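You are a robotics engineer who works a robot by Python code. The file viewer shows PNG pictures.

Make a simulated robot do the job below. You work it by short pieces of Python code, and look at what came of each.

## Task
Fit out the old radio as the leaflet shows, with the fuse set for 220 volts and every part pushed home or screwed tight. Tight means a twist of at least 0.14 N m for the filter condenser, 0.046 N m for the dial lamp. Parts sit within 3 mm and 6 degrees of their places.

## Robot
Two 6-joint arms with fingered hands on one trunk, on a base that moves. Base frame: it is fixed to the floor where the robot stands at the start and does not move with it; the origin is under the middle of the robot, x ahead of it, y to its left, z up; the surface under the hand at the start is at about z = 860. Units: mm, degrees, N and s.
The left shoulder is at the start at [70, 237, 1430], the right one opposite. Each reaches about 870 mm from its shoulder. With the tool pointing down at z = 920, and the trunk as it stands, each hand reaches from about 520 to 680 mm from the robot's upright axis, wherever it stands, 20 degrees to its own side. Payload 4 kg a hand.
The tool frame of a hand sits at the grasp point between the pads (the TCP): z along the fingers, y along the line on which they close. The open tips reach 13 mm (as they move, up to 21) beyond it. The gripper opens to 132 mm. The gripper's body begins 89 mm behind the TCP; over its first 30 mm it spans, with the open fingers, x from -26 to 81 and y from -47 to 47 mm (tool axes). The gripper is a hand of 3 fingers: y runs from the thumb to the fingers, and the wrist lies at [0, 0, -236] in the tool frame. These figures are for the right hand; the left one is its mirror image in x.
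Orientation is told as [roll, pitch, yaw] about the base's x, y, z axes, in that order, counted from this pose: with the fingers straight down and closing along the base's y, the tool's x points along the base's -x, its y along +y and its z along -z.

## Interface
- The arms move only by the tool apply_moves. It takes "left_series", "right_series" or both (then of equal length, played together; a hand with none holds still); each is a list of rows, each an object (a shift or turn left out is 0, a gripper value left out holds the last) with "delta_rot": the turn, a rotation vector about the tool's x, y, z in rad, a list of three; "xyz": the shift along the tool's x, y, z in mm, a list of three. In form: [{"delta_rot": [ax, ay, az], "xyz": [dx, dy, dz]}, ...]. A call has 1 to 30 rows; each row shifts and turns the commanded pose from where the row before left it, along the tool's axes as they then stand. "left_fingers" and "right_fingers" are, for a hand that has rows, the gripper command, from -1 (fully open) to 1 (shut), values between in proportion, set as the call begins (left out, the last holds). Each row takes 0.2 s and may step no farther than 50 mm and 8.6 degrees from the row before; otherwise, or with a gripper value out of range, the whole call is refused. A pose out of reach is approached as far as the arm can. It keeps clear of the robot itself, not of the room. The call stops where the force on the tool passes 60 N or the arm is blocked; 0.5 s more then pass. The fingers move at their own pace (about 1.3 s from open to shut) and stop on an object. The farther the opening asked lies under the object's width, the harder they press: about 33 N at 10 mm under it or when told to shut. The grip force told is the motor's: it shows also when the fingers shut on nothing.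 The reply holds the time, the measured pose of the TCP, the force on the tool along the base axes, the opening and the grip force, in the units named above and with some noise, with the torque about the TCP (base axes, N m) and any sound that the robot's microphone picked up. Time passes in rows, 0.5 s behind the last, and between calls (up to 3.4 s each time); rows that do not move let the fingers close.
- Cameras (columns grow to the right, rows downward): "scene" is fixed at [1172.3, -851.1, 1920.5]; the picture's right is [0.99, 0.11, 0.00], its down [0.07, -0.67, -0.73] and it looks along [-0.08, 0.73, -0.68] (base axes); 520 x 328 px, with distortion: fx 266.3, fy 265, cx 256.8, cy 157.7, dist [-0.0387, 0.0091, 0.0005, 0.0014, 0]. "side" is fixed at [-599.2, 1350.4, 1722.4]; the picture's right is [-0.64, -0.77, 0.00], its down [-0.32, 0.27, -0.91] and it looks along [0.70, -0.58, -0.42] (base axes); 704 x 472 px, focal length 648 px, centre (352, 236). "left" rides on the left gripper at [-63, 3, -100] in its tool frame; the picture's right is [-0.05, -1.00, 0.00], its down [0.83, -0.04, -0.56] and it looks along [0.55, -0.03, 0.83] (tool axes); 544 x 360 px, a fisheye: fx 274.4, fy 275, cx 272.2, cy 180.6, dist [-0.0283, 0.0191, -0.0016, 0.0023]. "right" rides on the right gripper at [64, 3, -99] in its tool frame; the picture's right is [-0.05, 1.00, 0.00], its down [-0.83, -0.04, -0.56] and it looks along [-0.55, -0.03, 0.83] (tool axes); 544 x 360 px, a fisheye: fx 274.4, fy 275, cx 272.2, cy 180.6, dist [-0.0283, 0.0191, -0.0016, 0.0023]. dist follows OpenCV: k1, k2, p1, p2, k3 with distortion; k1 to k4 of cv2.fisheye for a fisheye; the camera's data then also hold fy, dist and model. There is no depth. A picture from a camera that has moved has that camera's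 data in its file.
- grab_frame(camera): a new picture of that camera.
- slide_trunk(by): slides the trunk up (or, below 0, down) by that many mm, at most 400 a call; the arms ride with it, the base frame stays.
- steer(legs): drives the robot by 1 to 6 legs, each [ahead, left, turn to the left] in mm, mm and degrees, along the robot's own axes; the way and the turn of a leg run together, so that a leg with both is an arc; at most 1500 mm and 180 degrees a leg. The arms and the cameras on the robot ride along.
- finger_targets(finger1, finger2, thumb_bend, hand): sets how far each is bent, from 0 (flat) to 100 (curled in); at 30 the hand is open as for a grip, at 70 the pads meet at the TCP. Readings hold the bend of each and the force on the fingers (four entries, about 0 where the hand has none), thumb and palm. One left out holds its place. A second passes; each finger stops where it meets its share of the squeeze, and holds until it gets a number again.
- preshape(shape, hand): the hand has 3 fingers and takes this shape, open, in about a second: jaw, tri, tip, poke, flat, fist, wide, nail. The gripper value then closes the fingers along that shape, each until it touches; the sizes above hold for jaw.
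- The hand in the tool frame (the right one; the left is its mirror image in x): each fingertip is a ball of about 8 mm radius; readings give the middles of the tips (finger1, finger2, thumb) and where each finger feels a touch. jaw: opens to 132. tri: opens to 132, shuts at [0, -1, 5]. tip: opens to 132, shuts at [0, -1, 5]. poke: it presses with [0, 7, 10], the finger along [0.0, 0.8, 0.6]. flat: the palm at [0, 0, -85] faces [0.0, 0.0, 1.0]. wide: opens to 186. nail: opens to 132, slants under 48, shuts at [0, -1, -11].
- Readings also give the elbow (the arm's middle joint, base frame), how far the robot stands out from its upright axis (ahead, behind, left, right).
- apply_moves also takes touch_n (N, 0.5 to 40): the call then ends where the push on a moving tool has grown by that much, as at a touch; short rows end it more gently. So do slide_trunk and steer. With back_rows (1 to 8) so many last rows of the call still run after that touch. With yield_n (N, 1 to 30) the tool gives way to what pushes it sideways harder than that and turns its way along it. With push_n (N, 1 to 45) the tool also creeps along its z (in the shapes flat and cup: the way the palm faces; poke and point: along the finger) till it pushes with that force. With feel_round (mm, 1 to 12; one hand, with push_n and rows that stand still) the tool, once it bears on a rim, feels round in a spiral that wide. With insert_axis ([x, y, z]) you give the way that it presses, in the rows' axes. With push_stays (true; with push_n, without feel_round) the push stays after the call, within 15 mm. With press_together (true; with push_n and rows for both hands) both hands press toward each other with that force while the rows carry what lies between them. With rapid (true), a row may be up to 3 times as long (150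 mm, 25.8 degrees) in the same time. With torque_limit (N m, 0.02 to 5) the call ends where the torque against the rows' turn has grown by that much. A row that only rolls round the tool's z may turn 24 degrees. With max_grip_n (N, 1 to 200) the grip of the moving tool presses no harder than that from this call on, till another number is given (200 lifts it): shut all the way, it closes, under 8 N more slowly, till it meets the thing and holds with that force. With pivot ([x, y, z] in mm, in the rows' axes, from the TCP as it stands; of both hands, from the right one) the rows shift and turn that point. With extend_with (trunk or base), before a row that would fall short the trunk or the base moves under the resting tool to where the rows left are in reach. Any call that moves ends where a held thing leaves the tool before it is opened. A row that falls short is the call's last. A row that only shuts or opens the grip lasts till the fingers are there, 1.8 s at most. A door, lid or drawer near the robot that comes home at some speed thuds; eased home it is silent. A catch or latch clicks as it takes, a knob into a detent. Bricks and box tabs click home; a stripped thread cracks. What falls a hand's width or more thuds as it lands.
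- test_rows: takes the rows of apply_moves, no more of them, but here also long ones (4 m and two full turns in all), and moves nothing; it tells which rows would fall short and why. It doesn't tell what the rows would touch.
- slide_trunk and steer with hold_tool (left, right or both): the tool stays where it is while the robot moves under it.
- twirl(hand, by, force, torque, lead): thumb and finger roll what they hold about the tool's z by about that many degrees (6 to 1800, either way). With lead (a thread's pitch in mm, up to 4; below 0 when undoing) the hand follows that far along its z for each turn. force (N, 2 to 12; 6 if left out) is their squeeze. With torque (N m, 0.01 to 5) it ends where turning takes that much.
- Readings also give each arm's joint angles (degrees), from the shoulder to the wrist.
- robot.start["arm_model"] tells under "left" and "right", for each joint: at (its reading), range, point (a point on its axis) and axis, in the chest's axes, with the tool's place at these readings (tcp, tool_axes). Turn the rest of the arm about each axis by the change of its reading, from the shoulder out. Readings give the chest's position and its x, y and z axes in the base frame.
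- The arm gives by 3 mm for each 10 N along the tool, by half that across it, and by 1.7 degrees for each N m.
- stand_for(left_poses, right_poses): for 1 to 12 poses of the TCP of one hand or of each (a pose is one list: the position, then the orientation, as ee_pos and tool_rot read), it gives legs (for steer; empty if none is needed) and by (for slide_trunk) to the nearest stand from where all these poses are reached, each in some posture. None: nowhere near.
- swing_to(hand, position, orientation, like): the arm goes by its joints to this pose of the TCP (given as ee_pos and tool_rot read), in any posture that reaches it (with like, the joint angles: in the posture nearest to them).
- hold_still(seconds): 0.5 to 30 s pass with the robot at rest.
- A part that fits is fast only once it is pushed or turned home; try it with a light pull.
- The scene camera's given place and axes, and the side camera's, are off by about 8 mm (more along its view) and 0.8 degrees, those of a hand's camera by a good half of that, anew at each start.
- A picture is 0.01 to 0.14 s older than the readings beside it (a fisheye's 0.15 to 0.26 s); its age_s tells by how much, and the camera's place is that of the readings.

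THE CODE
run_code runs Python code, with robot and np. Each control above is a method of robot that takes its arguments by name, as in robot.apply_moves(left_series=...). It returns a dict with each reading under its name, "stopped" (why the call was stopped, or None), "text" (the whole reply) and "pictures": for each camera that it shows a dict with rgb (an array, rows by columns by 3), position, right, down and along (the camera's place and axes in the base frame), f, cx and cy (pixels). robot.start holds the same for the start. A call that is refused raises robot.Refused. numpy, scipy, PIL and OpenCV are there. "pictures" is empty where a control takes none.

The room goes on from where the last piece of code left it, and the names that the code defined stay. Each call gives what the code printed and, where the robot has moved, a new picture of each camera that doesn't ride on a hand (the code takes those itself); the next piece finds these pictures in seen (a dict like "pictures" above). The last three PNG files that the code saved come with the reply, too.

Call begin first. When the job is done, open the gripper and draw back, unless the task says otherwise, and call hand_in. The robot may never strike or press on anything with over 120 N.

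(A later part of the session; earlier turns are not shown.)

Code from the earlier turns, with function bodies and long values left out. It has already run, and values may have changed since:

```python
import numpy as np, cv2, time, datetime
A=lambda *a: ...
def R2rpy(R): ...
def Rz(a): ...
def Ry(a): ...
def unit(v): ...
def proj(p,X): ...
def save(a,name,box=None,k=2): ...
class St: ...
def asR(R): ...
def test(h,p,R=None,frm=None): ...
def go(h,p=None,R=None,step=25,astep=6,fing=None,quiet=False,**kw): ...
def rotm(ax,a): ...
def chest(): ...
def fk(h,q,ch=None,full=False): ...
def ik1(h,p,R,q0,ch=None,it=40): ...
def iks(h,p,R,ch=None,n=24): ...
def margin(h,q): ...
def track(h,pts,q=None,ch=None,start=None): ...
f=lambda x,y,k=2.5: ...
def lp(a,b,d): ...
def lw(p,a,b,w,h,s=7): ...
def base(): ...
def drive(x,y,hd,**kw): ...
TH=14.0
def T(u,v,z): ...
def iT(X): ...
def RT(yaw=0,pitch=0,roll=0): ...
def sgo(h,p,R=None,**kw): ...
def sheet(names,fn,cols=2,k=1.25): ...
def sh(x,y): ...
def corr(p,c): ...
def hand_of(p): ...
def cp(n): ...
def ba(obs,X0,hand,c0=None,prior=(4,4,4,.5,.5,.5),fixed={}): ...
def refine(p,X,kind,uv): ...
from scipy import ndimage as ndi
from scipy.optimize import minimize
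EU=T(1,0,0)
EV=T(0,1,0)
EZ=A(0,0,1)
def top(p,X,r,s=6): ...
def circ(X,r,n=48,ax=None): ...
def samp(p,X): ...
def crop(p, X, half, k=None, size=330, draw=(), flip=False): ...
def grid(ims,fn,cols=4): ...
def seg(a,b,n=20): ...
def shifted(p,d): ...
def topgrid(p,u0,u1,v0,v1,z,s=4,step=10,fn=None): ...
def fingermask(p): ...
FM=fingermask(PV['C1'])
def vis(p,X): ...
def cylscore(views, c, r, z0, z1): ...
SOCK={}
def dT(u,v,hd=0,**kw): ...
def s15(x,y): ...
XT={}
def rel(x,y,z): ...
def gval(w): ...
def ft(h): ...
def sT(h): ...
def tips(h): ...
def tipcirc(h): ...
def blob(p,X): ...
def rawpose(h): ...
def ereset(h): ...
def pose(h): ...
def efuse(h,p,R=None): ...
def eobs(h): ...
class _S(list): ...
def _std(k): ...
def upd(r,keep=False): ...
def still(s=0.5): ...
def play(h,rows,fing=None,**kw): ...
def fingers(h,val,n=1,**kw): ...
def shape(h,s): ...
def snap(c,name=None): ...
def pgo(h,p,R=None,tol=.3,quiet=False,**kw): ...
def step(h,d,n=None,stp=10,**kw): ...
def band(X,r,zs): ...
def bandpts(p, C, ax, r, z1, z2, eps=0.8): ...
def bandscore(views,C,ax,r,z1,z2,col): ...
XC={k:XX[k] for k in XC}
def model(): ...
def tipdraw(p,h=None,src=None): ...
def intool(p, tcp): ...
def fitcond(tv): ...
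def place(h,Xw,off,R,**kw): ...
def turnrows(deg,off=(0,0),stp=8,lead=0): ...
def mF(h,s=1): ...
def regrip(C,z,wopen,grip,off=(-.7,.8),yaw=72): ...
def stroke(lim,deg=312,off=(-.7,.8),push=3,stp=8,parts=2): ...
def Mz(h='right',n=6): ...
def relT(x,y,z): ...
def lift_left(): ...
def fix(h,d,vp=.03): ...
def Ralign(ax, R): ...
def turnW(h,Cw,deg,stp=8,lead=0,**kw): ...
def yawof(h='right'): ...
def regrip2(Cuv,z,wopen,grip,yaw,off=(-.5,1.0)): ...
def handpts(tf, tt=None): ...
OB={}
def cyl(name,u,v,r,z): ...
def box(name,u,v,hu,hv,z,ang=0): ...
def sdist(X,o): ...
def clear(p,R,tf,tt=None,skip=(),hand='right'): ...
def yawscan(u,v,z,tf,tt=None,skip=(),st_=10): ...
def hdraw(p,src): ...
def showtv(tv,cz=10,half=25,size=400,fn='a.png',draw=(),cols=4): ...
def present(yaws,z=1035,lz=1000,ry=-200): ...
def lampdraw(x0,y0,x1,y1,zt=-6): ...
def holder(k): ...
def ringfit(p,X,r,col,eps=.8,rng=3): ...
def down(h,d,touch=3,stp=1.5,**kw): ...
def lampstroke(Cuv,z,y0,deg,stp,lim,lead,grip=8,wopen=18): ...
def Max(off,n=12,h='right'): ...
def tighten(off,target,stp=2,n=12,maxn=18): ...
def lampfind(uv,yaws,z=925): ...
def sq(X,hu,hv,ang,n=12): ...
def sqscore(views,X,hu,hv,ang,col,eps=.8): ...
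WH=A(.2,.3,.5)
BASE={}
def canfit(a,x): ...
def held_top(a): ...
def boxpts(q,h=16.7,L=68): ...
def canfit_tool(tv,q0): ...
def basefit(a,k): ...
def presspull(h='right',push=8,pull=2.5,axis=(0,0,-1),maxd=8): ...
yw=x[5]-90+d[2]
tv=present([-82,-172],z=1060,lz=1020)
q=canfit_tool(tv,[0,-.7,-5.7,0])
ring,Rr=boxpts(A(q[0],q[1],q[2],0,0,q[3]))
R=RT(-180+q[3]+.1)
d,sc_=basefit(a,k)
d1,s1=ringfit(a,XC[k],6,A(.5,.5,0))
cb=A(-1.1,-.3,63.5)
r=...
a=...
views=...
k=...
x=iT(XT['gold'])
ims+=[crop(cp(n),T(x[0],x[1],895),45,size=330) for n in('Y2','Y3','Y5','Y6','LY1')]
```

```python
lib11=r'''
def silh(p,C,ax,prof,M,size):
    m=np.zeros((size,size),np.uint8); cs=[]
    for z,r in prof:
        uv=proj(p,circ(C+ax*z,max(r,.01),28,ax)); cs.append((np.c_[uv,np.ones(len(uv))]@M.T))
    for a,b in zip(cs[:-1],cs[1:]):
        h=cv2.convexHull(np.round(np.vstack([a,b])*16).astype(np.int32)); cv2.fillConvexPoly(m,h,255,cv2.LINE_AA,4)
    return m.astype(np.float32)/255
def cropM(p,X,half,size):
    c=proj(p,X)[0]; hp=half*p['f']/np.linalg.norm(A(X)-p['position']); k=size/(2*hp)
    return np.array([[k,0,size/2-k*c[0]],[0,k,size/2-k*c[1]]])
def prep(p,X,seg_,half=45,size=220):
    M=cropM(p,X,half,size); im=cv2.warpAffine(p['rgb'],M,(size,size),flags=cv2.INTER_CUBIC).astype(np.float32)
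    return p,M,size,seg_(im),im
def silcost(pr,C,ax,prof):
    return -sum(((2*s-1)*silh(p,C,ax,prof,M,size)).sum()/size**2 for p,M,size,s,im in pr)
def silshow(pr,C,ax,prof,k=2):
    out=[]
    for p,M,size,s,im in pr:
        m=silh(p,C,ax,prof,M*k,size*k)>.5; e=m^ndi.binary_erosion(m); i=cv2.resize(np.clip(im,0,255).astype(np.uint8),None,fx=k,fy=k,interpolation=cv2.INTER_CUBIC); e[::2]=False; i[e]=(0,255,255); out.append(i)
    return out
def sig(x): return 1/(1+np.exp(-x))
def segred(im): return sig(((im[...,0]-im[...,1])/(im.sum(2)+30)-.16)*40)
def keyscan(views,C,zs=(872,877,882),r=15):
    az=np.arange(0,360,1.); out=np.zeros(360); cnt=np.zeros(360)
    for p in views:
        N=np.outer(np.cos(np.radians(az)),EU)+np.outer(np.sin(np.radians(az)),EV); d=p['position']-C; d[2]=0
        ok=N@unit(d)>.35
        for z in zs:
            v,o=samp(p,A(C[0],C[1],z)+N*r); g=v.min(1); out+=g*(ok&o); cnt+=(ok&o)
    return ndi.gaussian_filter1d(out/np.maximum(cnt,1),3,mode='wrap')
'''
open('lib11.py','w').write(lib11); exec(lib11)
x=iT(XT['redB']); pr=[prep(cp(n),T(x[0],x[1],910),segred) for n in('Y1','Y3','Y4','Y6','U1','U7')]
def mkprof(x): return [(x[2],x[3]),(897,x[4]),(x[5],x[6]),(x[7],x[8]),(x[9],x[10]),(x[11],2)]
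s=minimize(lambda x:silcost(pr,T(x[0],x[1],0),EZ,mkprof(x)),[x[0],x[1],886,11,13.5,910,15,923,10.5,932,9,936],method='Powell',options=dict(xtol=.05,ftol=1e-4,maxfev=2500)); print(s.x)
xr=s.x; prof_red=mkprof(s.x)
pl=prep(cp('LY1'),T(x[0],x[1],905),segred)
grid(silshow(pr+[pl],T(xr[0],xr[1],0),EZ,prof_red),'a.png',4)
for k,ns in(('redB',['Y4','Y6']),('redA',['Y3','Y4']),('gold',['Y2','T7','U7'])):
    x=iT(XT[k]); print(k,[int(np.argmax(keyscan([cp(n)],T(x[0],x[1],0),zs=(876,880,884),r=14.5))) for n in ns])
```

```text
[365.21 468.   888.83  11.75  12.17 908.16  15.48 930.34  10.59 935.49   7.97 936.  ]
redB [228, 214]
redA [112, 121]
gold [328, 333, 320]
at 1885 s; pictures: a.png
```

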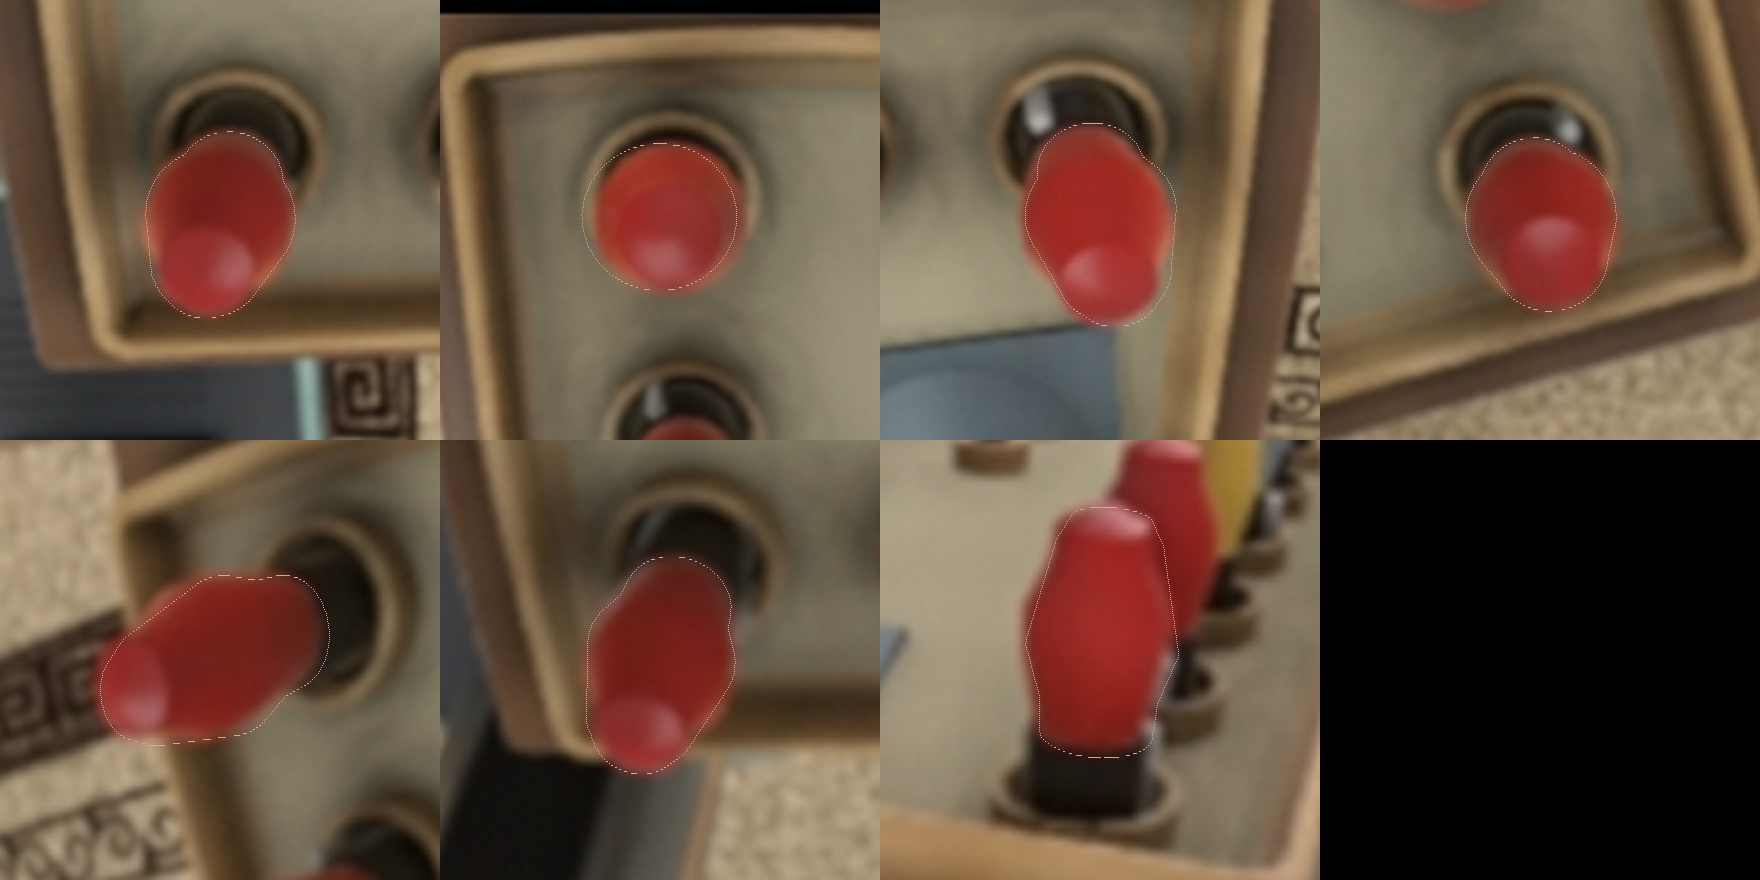

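```python
def scan(u,v,z,tf,tt,skip=(),off=(0,1.5),up=60):
    out=[]
    for y in range(75,-261,-5):
        R=RT(y); out.append((y,min(clear(T(u,v,zz)-R@A(*off,0),R,tf,tt,skip)[0] for zz in np.arange(z,z+up,15))))
    return out
def ranges(sc_,th):
    rs=[];cur=[]
    for y,c in sc_+[(None,-99)]:
        if c>=th: cur.append((y,c))
        elif cur: rs.append('%d..%d (best %d: %.1f)'%(cur[0][0],cur[-1][0],*max(cur,key=lambda t:t[1]))); cur=[]
    return rs
for k in('redL','redR'):
    s=SOCK[k]
    for z in(953,957): print(k,z,ranges(scan(s[0],s[1],z,22,24),-1))
for k in('redA','redB'):
    x=iT(XT[k]); print(k,ranges(scan(x[0],x[1],914,24,26,skip=('t_'+k,)),1))
```

```text
redL 953 ['75..40 (best 75: 20.6)', '-55..-120 (best -80: 18.7)', '-240..-260 (best -260: 10.6)']
redL 957 ['75..40 (best 75: 20.6)', '-40..-120 (best -80: 18.7)', '-240..-260 (best -260: 10.6)']
redR 953 []
redR 957 ['-110..-110 (best -110: -0.5)']
redA ['75..40 (best 75: 12.8)', '-40..-140 (best -55: 14.5)', '-220..-260 (best -260: 13.0)']
redB ['75..25 (best 75: 12.8)', '-25..-140 (best -125: 14.4)', '-220..-260 (best -260: 12.9)']
at 1885 s; pictures: none, as the robot has not moved
```

```python
s=SOCK['redR']
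for z,tf,tt in((954,19,22),(954,21,24),(958,21,24),(963,19,22),(970,16,19)):
    print(z,tf,[(y,clear(T(s[0],s[1],z)-RT(y)@A(0,1.5,0),RT(y),tf,tt)) for y in(-95,-100,-105,-110,-115,-120,-125,65,70,60)])
for lean in(8,14):
  for z,tf,tt in((954,21,24),(958,21,24)):
    o=[]
    for y in(-85,-90,-95,-100,-105,-110,-115,-120):
        R=Rz(TH)@Ry(lean)@Rz(-TH)@RT(y); o.append((y,clear(T(s[0],s[1],z-5)-R@A(0,1.5,5),R,tf,tt)))
    print(lean,z,o)
```

```text
954 19 [(-95, (-11.5, 'condR')), (-100, (-7.5, 'condR')), (-105, (-3.0, 'condR')), (-110, (-1.0, 'condL')), (-115, (-4.5, 'condL')), (-120, (-7.0, 'condL')), (-125, (-8.9, 'condL')), (65, (-6.4, 'condR')), (70, (-10.2, 'condR')), (60, (-3.7, 'condL'))]
954 21 [(-95, (-11.8, 'condR')), (-100, (-7.5, 'condR')), (-105, (-2.9, 'condR')), (-110, (-1.5, 'condL')), (-115, (-5.1, 'condL')), (-120, (-8.1, 'condL')), (-125, (-10.0, 'condL')), (65, (-6.3, 'condR')), (70, (-10.3, 'condR')), (60, (-5.0, 'condL'))]
958 21 [(-95, (-11.0, 'condR')), (-100, (-7.2, 'condR')), (-105, (-2.9, 'condR')), (-110, (-0.1, 'condL')), (-115, (-3.4, 'condL')), (-120, (-5.7, 'condL')), (-125, (-7.4, 'condL')), (65, (-6.2, 'condR')), (70, (-10.0, 'condR')), (60, (-3.5, 'condL'))]
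963 19 [(-95, (-9.2, 'condR')), (-100, (-6.0, 'condR')), (-105, (-2.3, 'condR')), (-110, (1.7, 'condR')), (-115, (-0.2, 'condL')), (-120, (-2.2, 'condL')), (-125, (-3.3, 'condL')), (65, (-5.9, 'condR')), (70, (-9.2, 'condR')), (60, (-2.3, 'condR'))]
970 16 [(-95, (-5.4, 'condR')), (-100, (-2.9, 'condR')), (-105, (0.0, 'condR')), (-110, (3.2, 'condR')), (-115, (3.1, 'canR')), (-120, (0.4, 'canR')), (-125, (-2.2, 'canR')), (65, (-4.7, 'condR')), (70, (-7.1, 'condR')), (60, (-1.8, 'condR'))]
8 954 [(-85, (-12.3, 'condR')), (-90, (-10.7, 'condR')), (-95, (-8.6, 'condR')), (-100, (-4.9, 'condR')), (-105, (-0.8, 'condR')), (-110, (2.4, 'condL')), (-115, (-0.4, 'condL')), (-120, (-2.4, 'condL'))]
8 958 [(-85, (-10.4, 'condR')), (-90, (-10.3, 'condR')), (-95, (-7.4, 'condR')), (-100, (-3.9, 'condR')), (-105, (-0.2, 'condR')), (-110, (3.6, 'condR')), (-115, (1.4, 'condL')), (-120, (-0.4, 'condL'))]
14 954 [(-85, (-8.9, 'condR')), (-90, (-7.2, 'condR')), (-95, (-4.7, 'condR')), (-100, (-1.6, 'condR')), (-105, (1.9, 'condR')), (-110, (5.7, 'condR')), (-115, (3.6, 'condL')), (-120, (1.4, 'canR'))]
14 958 [(-85, (-7.1, 'condR')), (-90, (-5.7, 'condR')), (-95, (-3.4, 'condR')), (-100, (-0.8, 'condR')), (-105, (2.5, 'condR')), (-110, (6.0, 'condR')), (-115, (4.0, 'canR')), (-120, (1.4, 'canR'))]
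at 1885 s; pictures: none, as the robot has not moved
```

```python
prof_red=[(888.5,11.6),(900,14),(913,15.1),(926,10.4),(932.5,9),(936,3)]
def locate(a,uv,prof,seg_,zc=910):
    pr=[prep(a,T(*uv,zc),seg_)]
    s=minimize(lambda d:silcost(pr,T(uv[0]+d[0],uv[1]+d[1],0),EZ,prof),[0,0],method='Nelder-Mead',options=dict(initial_simplex=[[0,0],[1,0],[0,1]],xatol=.03))
    return s.x,silshow(pr,T(uv[0]+s.x[0],uv[1]+s.x[1],0),EZ,prof)[0]
RB=A(365.3,468.0)
Rpl=Rz(TH)@Ry(10)@Rz(-TH)@RT(-110); Rpk=Rz(221-180)@Rpl; GO=A(0,1.0,4.5)
print(R2rpy(Rz(-TH)@Rpk),clear(T(*RB,908.5)-Rpk@GO,Rpk,26,28,skip=('t_redB',)))
fingers('right',gval(38),n=2); ims=[]; ds=[]
for y,z in((20,985),(-160,985),(-69,965)):
    pgo('right',T(*RB,z),RT(y),quiet=True); d,im=locate(snap('right'),RB,prof_red,segred); print(y,d); ims.append(im); ds.append(d)
grid(ims,'a.png',3)
```

```text
[ -9.41  -3.4  -68.72] (7.1, 'rimL')
20 [ 1.34 -0.98]
-160 [ 1.4  -0.73]
-69 [-0.08 -0.12]
at 1900 s; pictures: scene, side, a.png
```

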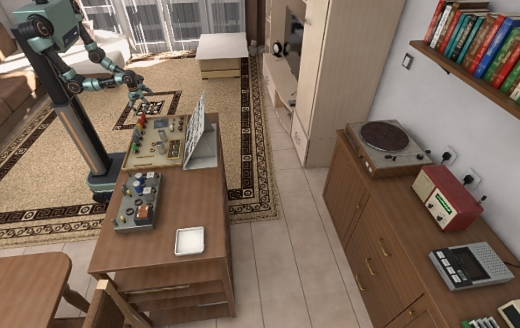

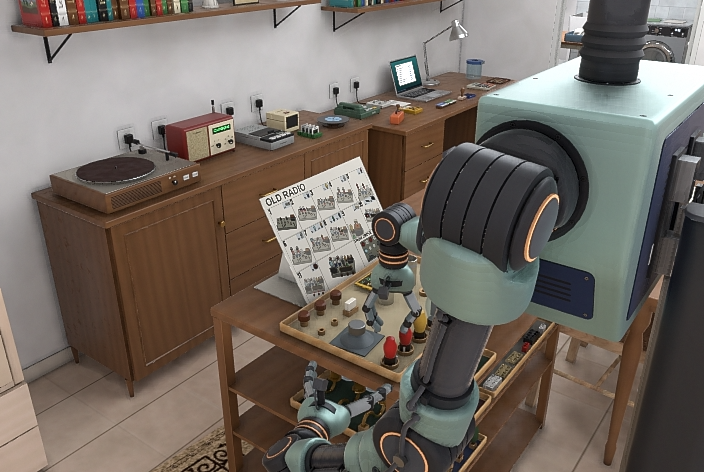

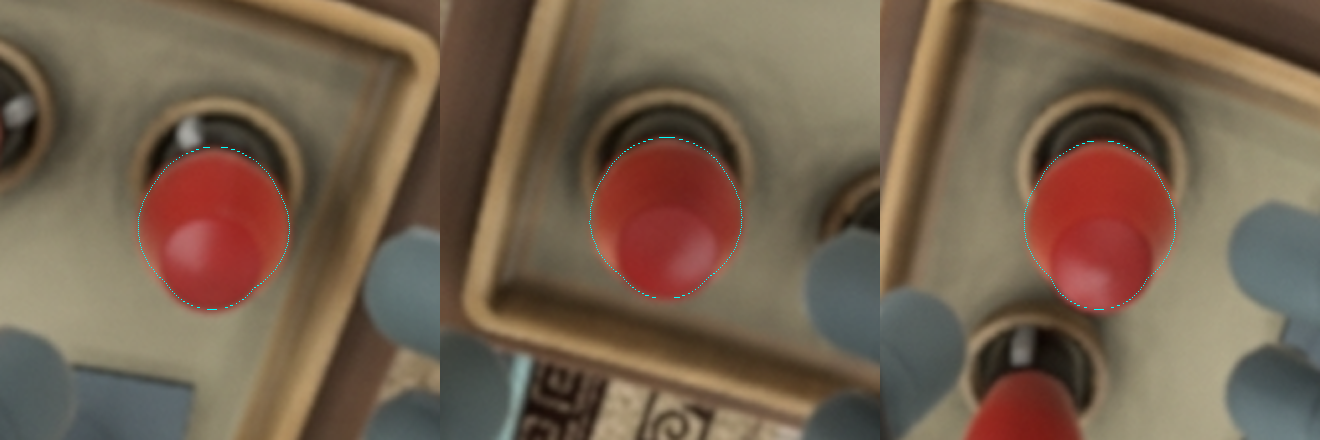

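```python
place('right',T(*RB,955),GO,Rpk,quiet=True); d,im=locate(snap('right'),RB,prof_red,segred); print(d); fix('right',-T(*d,0))
place('right',T(*RB,908.5),GO,Rpk,step=8); tcp0=pose('right')
fingers('right',1,n=3,max_grip_n=12); still(2); sT('right'); ft('right'); a=snap('right')
step('right',(0,0,14),stp=2); step('right',(0,0,90),stp=10); still(); ft('right'); a2=snap('right')
C0=tcp0[1].T@(T(*RB,0)-tcp0[0]); ax0=tcp0[1].T@EZ   # valve axis in the tool frame (tray heights)
def heldfit(tv,C0,ax0,prof,seg_,zc=910):
    pr=[prep(p,C0+ax0*zc,seg_) for p in tv]; e1=unit(np.cross(ax0,[0,1,0])); e2=np.cross(ax0,e1)
    def g(x):
        ax=unit(ax0+e1*x[2]/40+e2*x[3]/40); return C0+ax0*zc+e1*x[0]+e2*x[1]+ax*(x[4]-zc),ax
    s=minimize(lambda x:silcost(pr,*g(x),prof),np.zeros(5),method='Powell',options=dict(xtol=.05,ftol=1e-4)); return g(s.x),s.x,pr
pa=[intool(a,a['tcp']),intool(a2,a2['tcp'])]
grid([im]+silshow([prep(p,C0+ax0*910,segred) for p in pa],C0,ax0,prof_red),'a.png',3)
```

```text
[ 0.66 -0.68]
right t 1904.4 uvz [365.  468.2 913.1] rpy [ -9.4  -3.4 -68.7] F [-0.4 -0.3  0.1] M [-0.01, 0.002, 0.0] w 38.7 g 0.0 q [ 17  -3   0  70  -9 -94 -20]
right t 1907.8 uvz [365.  467.9 913.2] rpy [ -9.4  -3.4 -68.7] F [ 0.5 -0.4  0.8] M [0.032, 0.002, 0.0] w 23.2 g 9.9 q [ 17  -3   0  70  -9 -94 -20]
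 w 23.2 g 9.9 tips [[12.3, 19.7, 4.9], [-12.1, 19.5, 5.4], [-0.1, -19.3, 3.9]] ff [4.8, 4.0, 0.1, 0.1, 8.5, 0.0] {'right_touch': [[9.2, 13.9, 5.0], [-8.0, 14.7, 4.7], [-1.2, -12.1, 3.6]]}
 w 23.5 g 8.1 tips [[12.3, 19.2, 5.1], [-12.1, 19.5, 5.4], [0.5, -19.7, 4.2]] ff [4.3, 4.3, 0.0, 0.1, 8.1, 0.1] {'right_touch': [[9.0, 13.7, 5.1], [-7.6, 15.7, 5.1], [-0.8, -12.4, 2.6]]}
at 1913 s; pictures: scene, side, a.png
```

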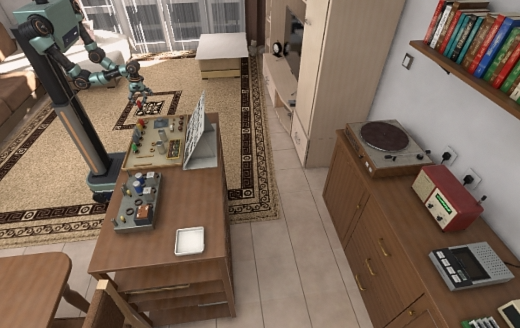

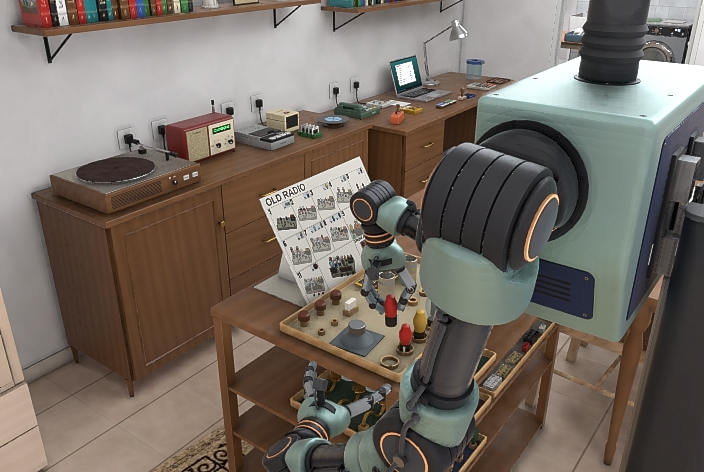

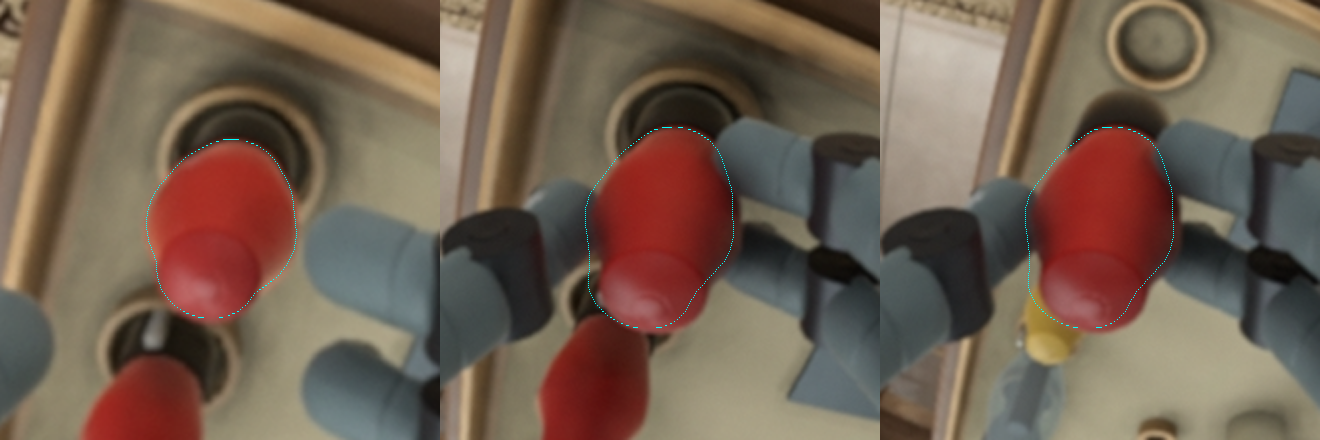

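```python
def turn_to(h,p,R,**kw):
    # go with the yaw unwrapped (never through the wrist's end stop)
    y0=yawof(h); y1=R2rpy(Rz(-TH)@R)[2]; y1=y1-360 if y1>88 else y1
    if abs(y1-y0)>150: go(h,(pose(h)[0]+p)/2,Rz((y0-y1)/2)@R,astep=8,quiet=True)
    pgo(h,p,R,**kw)
def present2(Rb,angs,z=1050,lz=1010,ry=-215,rx=530):
    pgo('left',relT(485,-45,lz),RT(-80,-88),quiet=True); tv=[]
    for g in angs:
        turn_to('right',relT(rx,ry,z),Rz(g)@Rb,quiet=True); tcp=pose('right'); tv.append(intool(snap('left'),tcp))
    tv.append(intool(snap('right'),pose('right')))
    return tv
for g in(100,10,-80,-140): print(g,track('right',[(relT(530,-215,1040),Rz(g)@Rpl)]))
```

```text
100 (array([  22.,   -8.,    0.,   84.,  -18., -104.,  -82.]), np.float64(4.1), np.float64(0.0))
10 (array([  31.,   -3.,    0.,   71.,   -3., -112.,   10.]), np.float64(2.2), np.float64(0.0))
-80 (array([  24.,    4.,    0.,   81.,   14., -107.,  102.]), np.float64(1.1), np.float64(0.0))
-140 (array([  17.,    2.,    0.,   91.,    9., -101., -172.]), np.float64(0.0), np.float64(91.9))
at 1913 s; pictures: none, as the robot has not moved
```

```python
tv=present2(Rpl,[100,10,-80],z=1035,lz=1000)
(C1,ax1),xx,pr=heldfit(tv,C0,ax0,prof_red,segred); print(xx)
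def keydraw(C,ax,kd,zb=867,zt=887.5,r=12.5,rk=15.3):
    kd=unit(kd-ax*(kd@ax)); t=np.cross(ax,kd)
    return [np.vstack([circ(C+ax*zb,r,24,ax),circ(C+ax*zt,r,24,ax)]),np.vstack([seg(C+ax*zb+kd*rk+t*s,C+ax*zt+kd*rk+t*s,8) for s in(-2.5,2.5)])]
kd0=Rpl.T@T(-1,0,0)
ims=silshow(pr,C1,ax1,prof_red)+[crop(p,C1+ax1*880,24,size=440,draw=keydraw(C1,ax1,kd0)) for p in tv]
grid(ims,'a.png',4)
```

```text
[-0.82 -1.24 -0.88 -2.15 -0.57]
at 1926 s; pictures: scene, side, a.png
```

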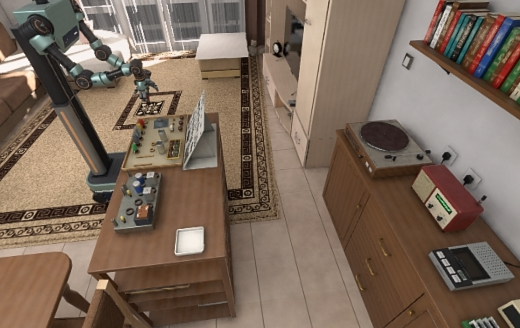

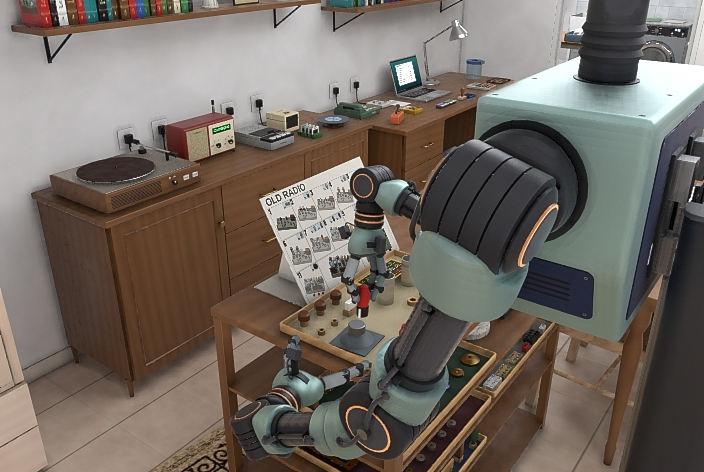

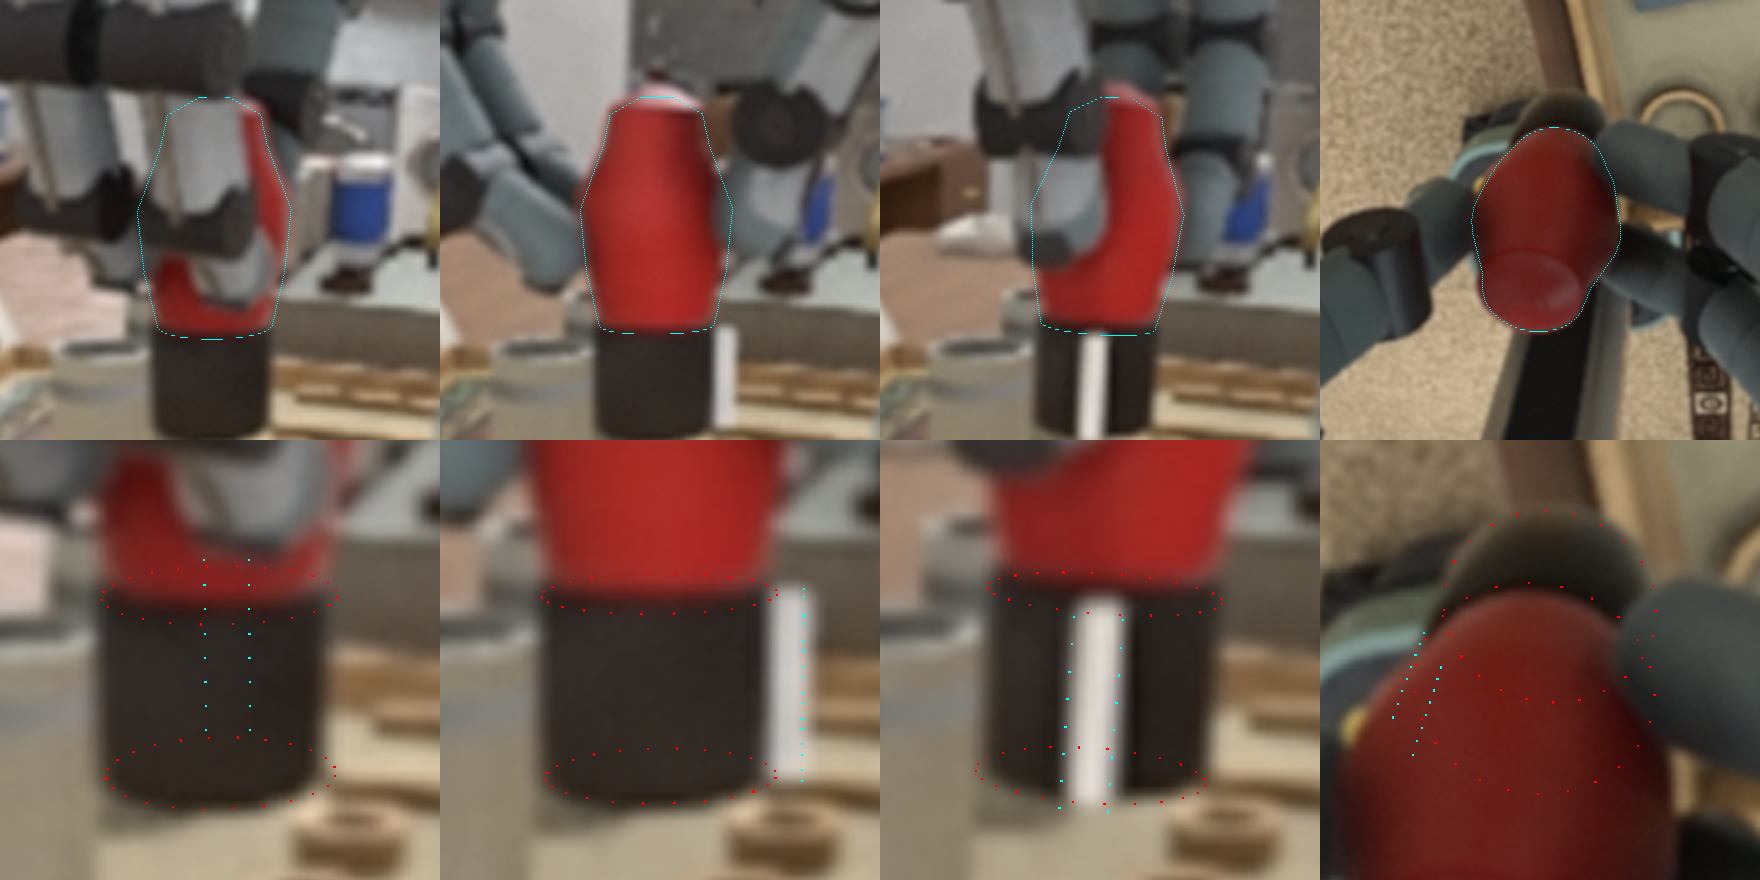

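```python
def Rfor(ax,kd,az=180.1):
    ax=unit(ax); kd=unit(kd-ax*(kd@ax)); kw=Rz(TH+az)@A(1,0,0)
    return np.stack([kw,np.cross(EZ,kw),EZ],1)@np.stack([kd,np.cross(ax,kd),ax],1).T
def sockfix(a,ks):
    def sc_(d): return -sum(cylscore([a],(SOCK[k][0]+d[0],SOCK[k][1]+d[1]),18,905.4,915.7) for k in ks)
    g=min((sc_((i,j)),i,j) for i in range(-3,4) for j in range(-3,4))
    return minimize(sc_,g[1:],method='Nelder-Mead',options=dict(initial_simplex=[g[1:],[g[1]+.5,g[2]],[g[1],g[2]+.5]],xatol=.02)).x
FM[:]=0
vb=C1+ax1*867; R=Rfor(ax1,kd0); s=SOCK['redR']; print(R2rpy(Rz(-TH)@R))
for dz in(-3,0,3): print(dz,[clear(T(s[0],s[1],z)-Rz(dz)@R@vb,Rz(dz)@R,21,23) for z in(905.4,915,925,935)])
turn_to('right',relT(560,-270,1050),R,quiet=True); lift_left()
dT(-40,80); still()
pgo('left',T(500,30,1040),RT(-85,-76),quiet=True)
print(track('right',[(T(s[0],s[1],1005)-R@vb,R)]))
place('right',T(s[0]+3,s[1]-10,1005),vb,R); a=snap('right','Z1'); d=sockfix(a,['redR']); print(d,sockfix(a,['redL']))
grid([crop(a,T(s[0],s[1],915),45,size=600,draw=[circ(T(s[0]+d[0],s[1]+d[1],915.7),18),circ(T(s[0]+d[0],s[1]+d[1],915.7),14)]),crop(a,T(s[0],s[1],925),130,size=600,draw=[model()])],'a.png',2)
```

```text
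[  -6.34   -4.7  -109.88]
-3 [(-2.6, 'condL'), (2.0, 'condL'), (5.7, 'canR'), (6.5, 'canR')]
0 [(-1.2, 'condL'), (3.2, 'condL'), (6.7, 'condR'), (7.7, 'canR')]
3 [(0.5, 'condL'), (3.3, 'condR'), (4.8, 'condR'), (7.3, 'condR')]
base [-60.4  77.1  14.1]
base uv [-39.95  89.42]
(array([  36.,    4.,    0.,   65.,    1., -109.,   17.]), np.float64(4.6), np.float64(0.0))
right t 1943.3 uvz [ 526.8 -209.3 1051.4] rpy [  -6.3   -4.7 -109.9] F [-0.4  0.1  0.1] M [0.017, 0.027, -0.02] w 22.3 g 8.0 q [  36    4    0   67    0 -110   17]
code24:21: RuntimeWarning: invalid value encountered in divide
  return tot/n
[ 0.14 -1.08] [-3. -3.]
at 1943 s; pictures: scene, side, a.png
```

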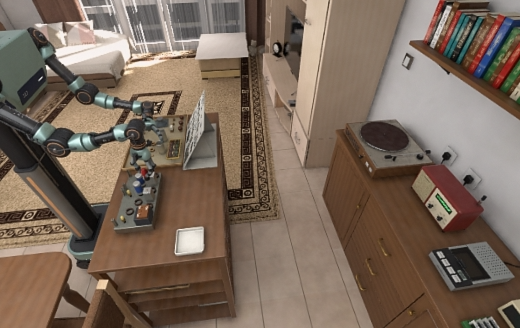

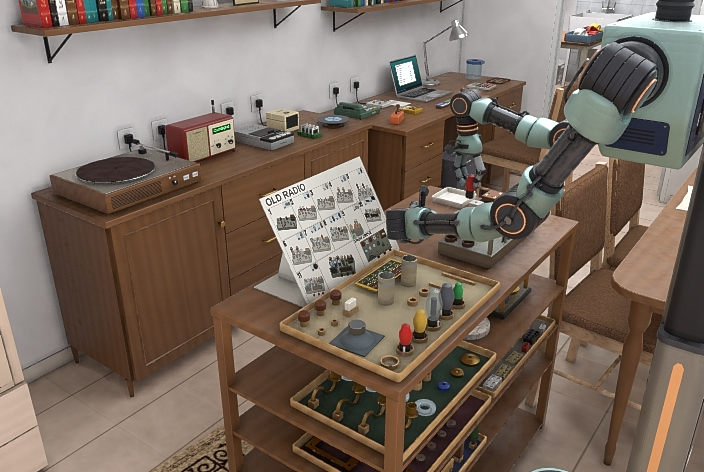

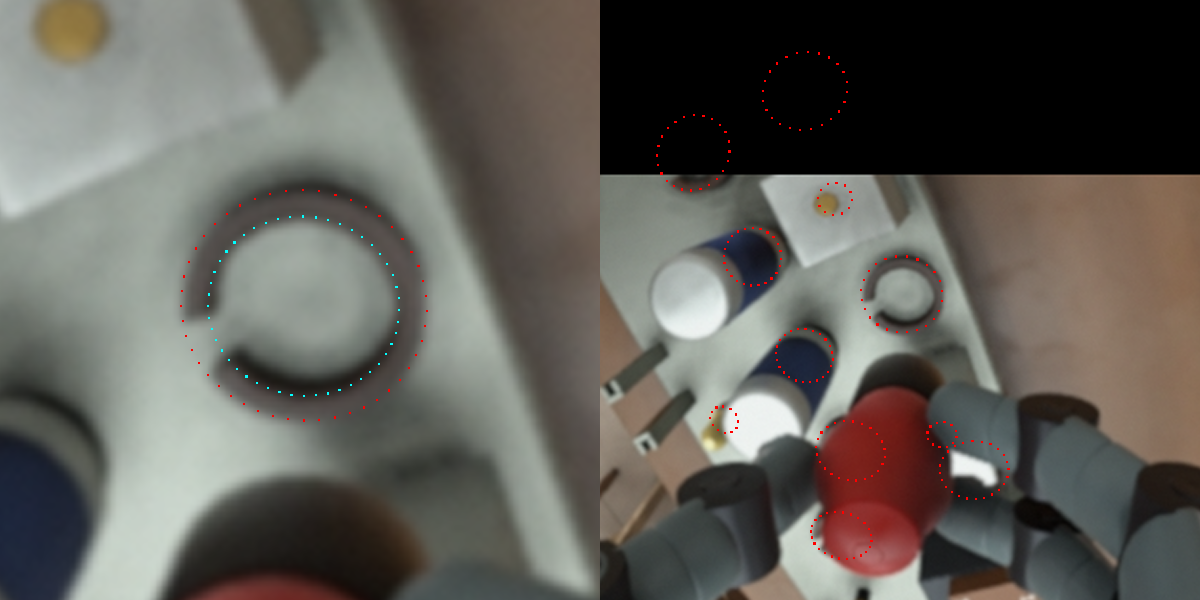

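```python
fix('right',-T(*d,0)); R=Rz(1.5)@R
place('right',T(s[0],s[1],1000),vb,R,quiet=True)
place('right',T(s[0],s[1],965),vb,R,step=10)
r=down('right',42,2.5,3)
b0=snap('left'); a0=snap('right')
grid([crop(b0,T(s[0]-20,s[1],965),70,size=700),crop(a0,T(s[0],s[1],950),70,size=700,draw=[circ(T(s[0],s[1],915.7),18)])],'a.png',2)
```

```text
right t 1946.6 uvz [ 523.5 -199.7 1011.2] rpy [  -6.3   -4.7 -108.4] F [-0.5 -0.1  0.5] M [0.012, -0.034, -0.01] w 22.3 g 8.4 q [  34    2    0   63   -2 -104   17]
right t 1950.7 uvz [ 523.5 -199.8  969.2] rpy [  -6.3   -4.7 -108.4] F [ 0.7 -0.8 -0.5] M [0.015, 0.017, -0.03] w 22.3 g 8.7 q [ 34   2   0  54  -2 -96  17]
  meanF [-0.02  0.07 -0.2 ]
at 1951 s; pictures: scene, side, a.png
```

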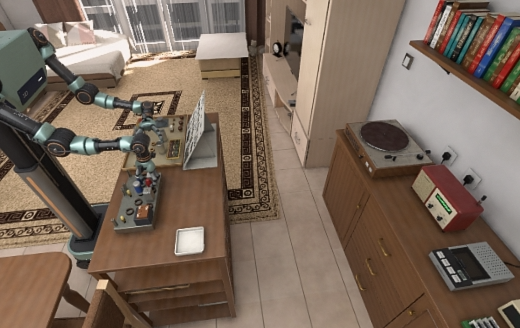

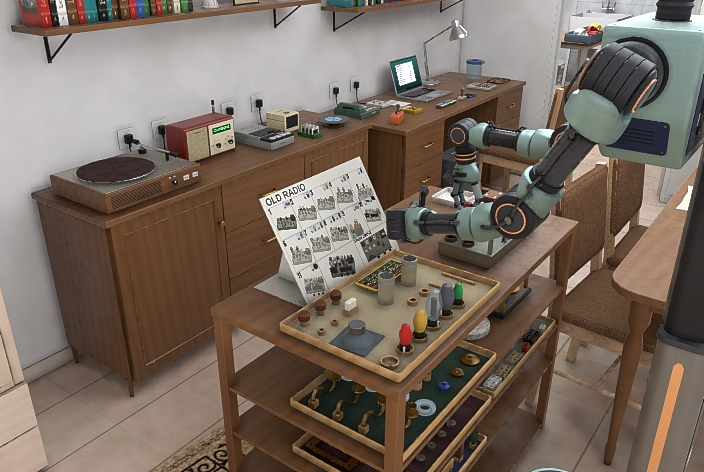

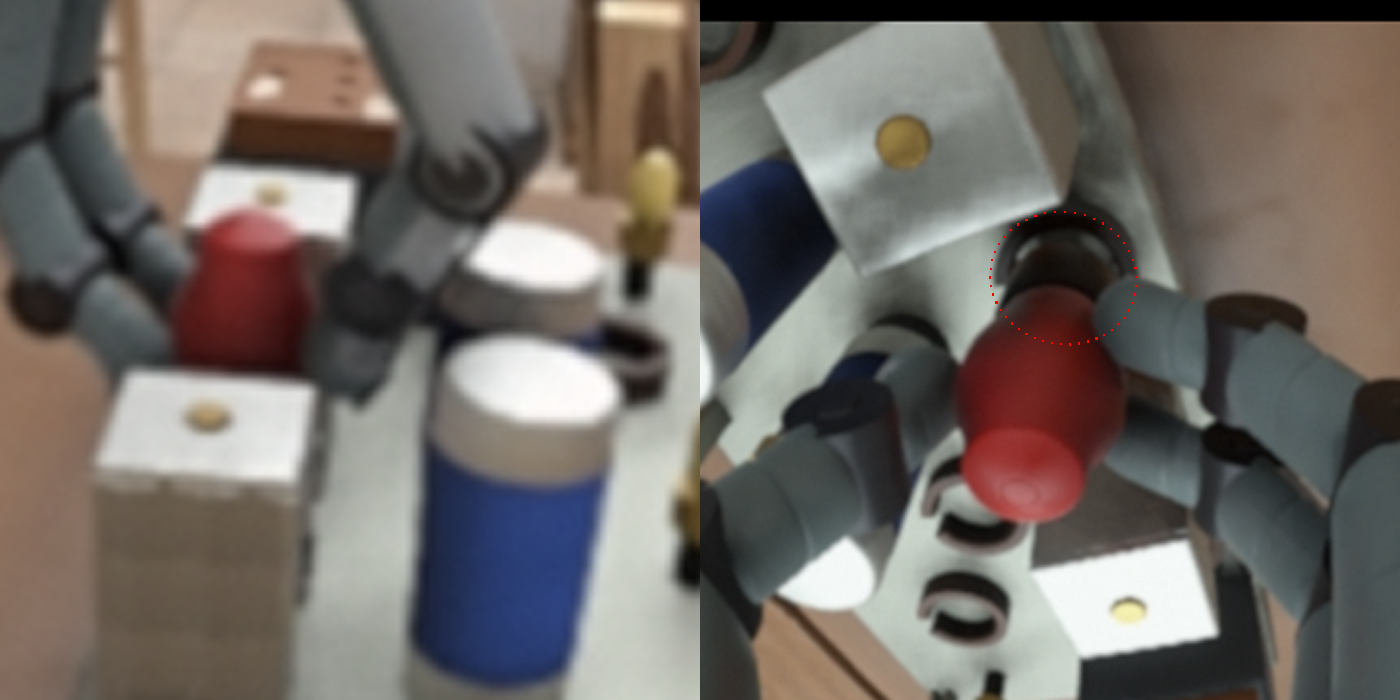

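```python
r=down('right',20,2.5,.8); ft('right'); tp,tR=pose('right'); print('base at',iT(tp+tR@vb))
b0=snap('left'); a0=snap('right')
grid([crop(b0,T(s[0]-20,s[1],965),70,size=700),crop(a0,T(s[0],s[1],950),70,size=700,draw=[circ(T(s[0],s[1],915.7),18)])],'a.png',2)
```

```text
STOPPED: stopped in row 12 (right hand): the force on the tool changed by as much as was asked; the commanded pose now lies on the row's line, as far along as the tool got
  !! stopped in row 12 (right hand): the force on the tool changed by as much as was asked; the commanded pose now lies on the row's line, as far along as the tool got
right t 1954.6 uvz [ 523.1 -199.7  962.5] rpy [  -6.3   -4.7 -108.4] F [ 1.  -0.1  0.6] M [0.017, -0.015, 0.01] w 23.6 g 8.5 q [ 35   2   0  53  -2 -95  17]
  meanF [-0.07 -0.07 -0.09]
 w 23.6 g 8.5 tips [[12.3, 19.2, 5.1], [-12.4, 19.6, 4.3], [0.2, -19.6, 4.5]] ff [4.2, 4.2, 0.0, 0.0, 7.2, 0.0] {'right_touch': [[8.7, 14.0, 4.6], [-8.5, 15.3, 5.2], [-0.9, -12.5, 2.9]]}
base at [ 524.28 -201.34  915.93]
at 1955 s; pictures: scene, side, a.png
```

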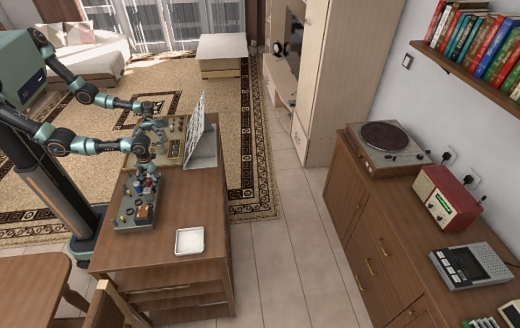

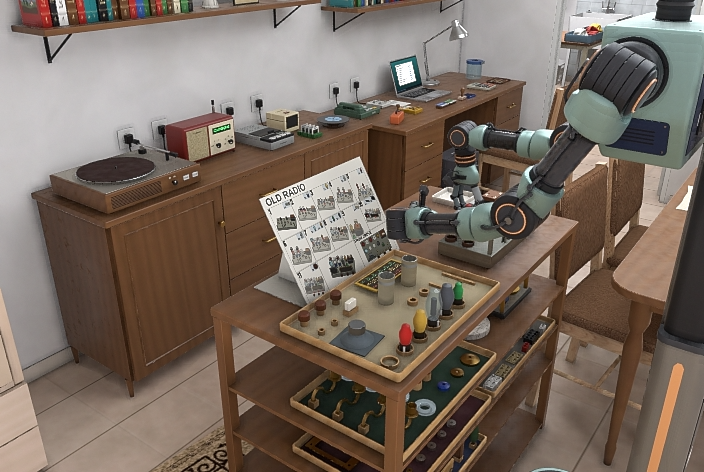

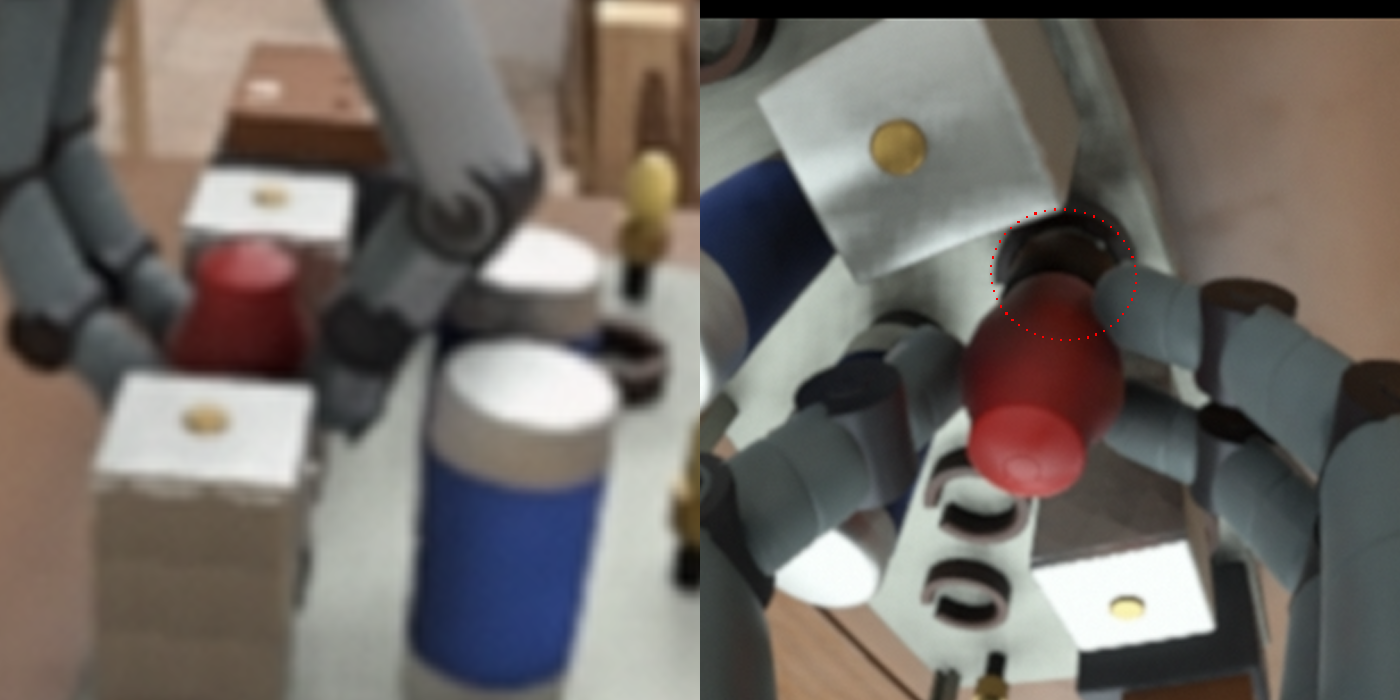

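```python
def bright(im,g=.55): return (255*(im/255.)**g).astype(np.uint8)
def toW(tcp,L): return [x@tcp[1].T+tcp[0] for x in L]
step('right',(0,0,3)); still(.6); a1=snap('right')
def both(a,s,half=24,size=700):
    return [bright(crop(a,T(s[0],s[1],918),half,size=size,draw=dr)) for dr in([],toW(a['tcp'],keydraw(C1,ax1,kd0,r=12,rk=16.3))+[np.vstack([circ(T(s[0],s[1],915.7),r_) for r_ in(18,13.3)])])]
grid(both(a0,s)+both(a1,s),'a.png',2)
```

```text
at 1956 s; pictures: scene, side, a.png
```

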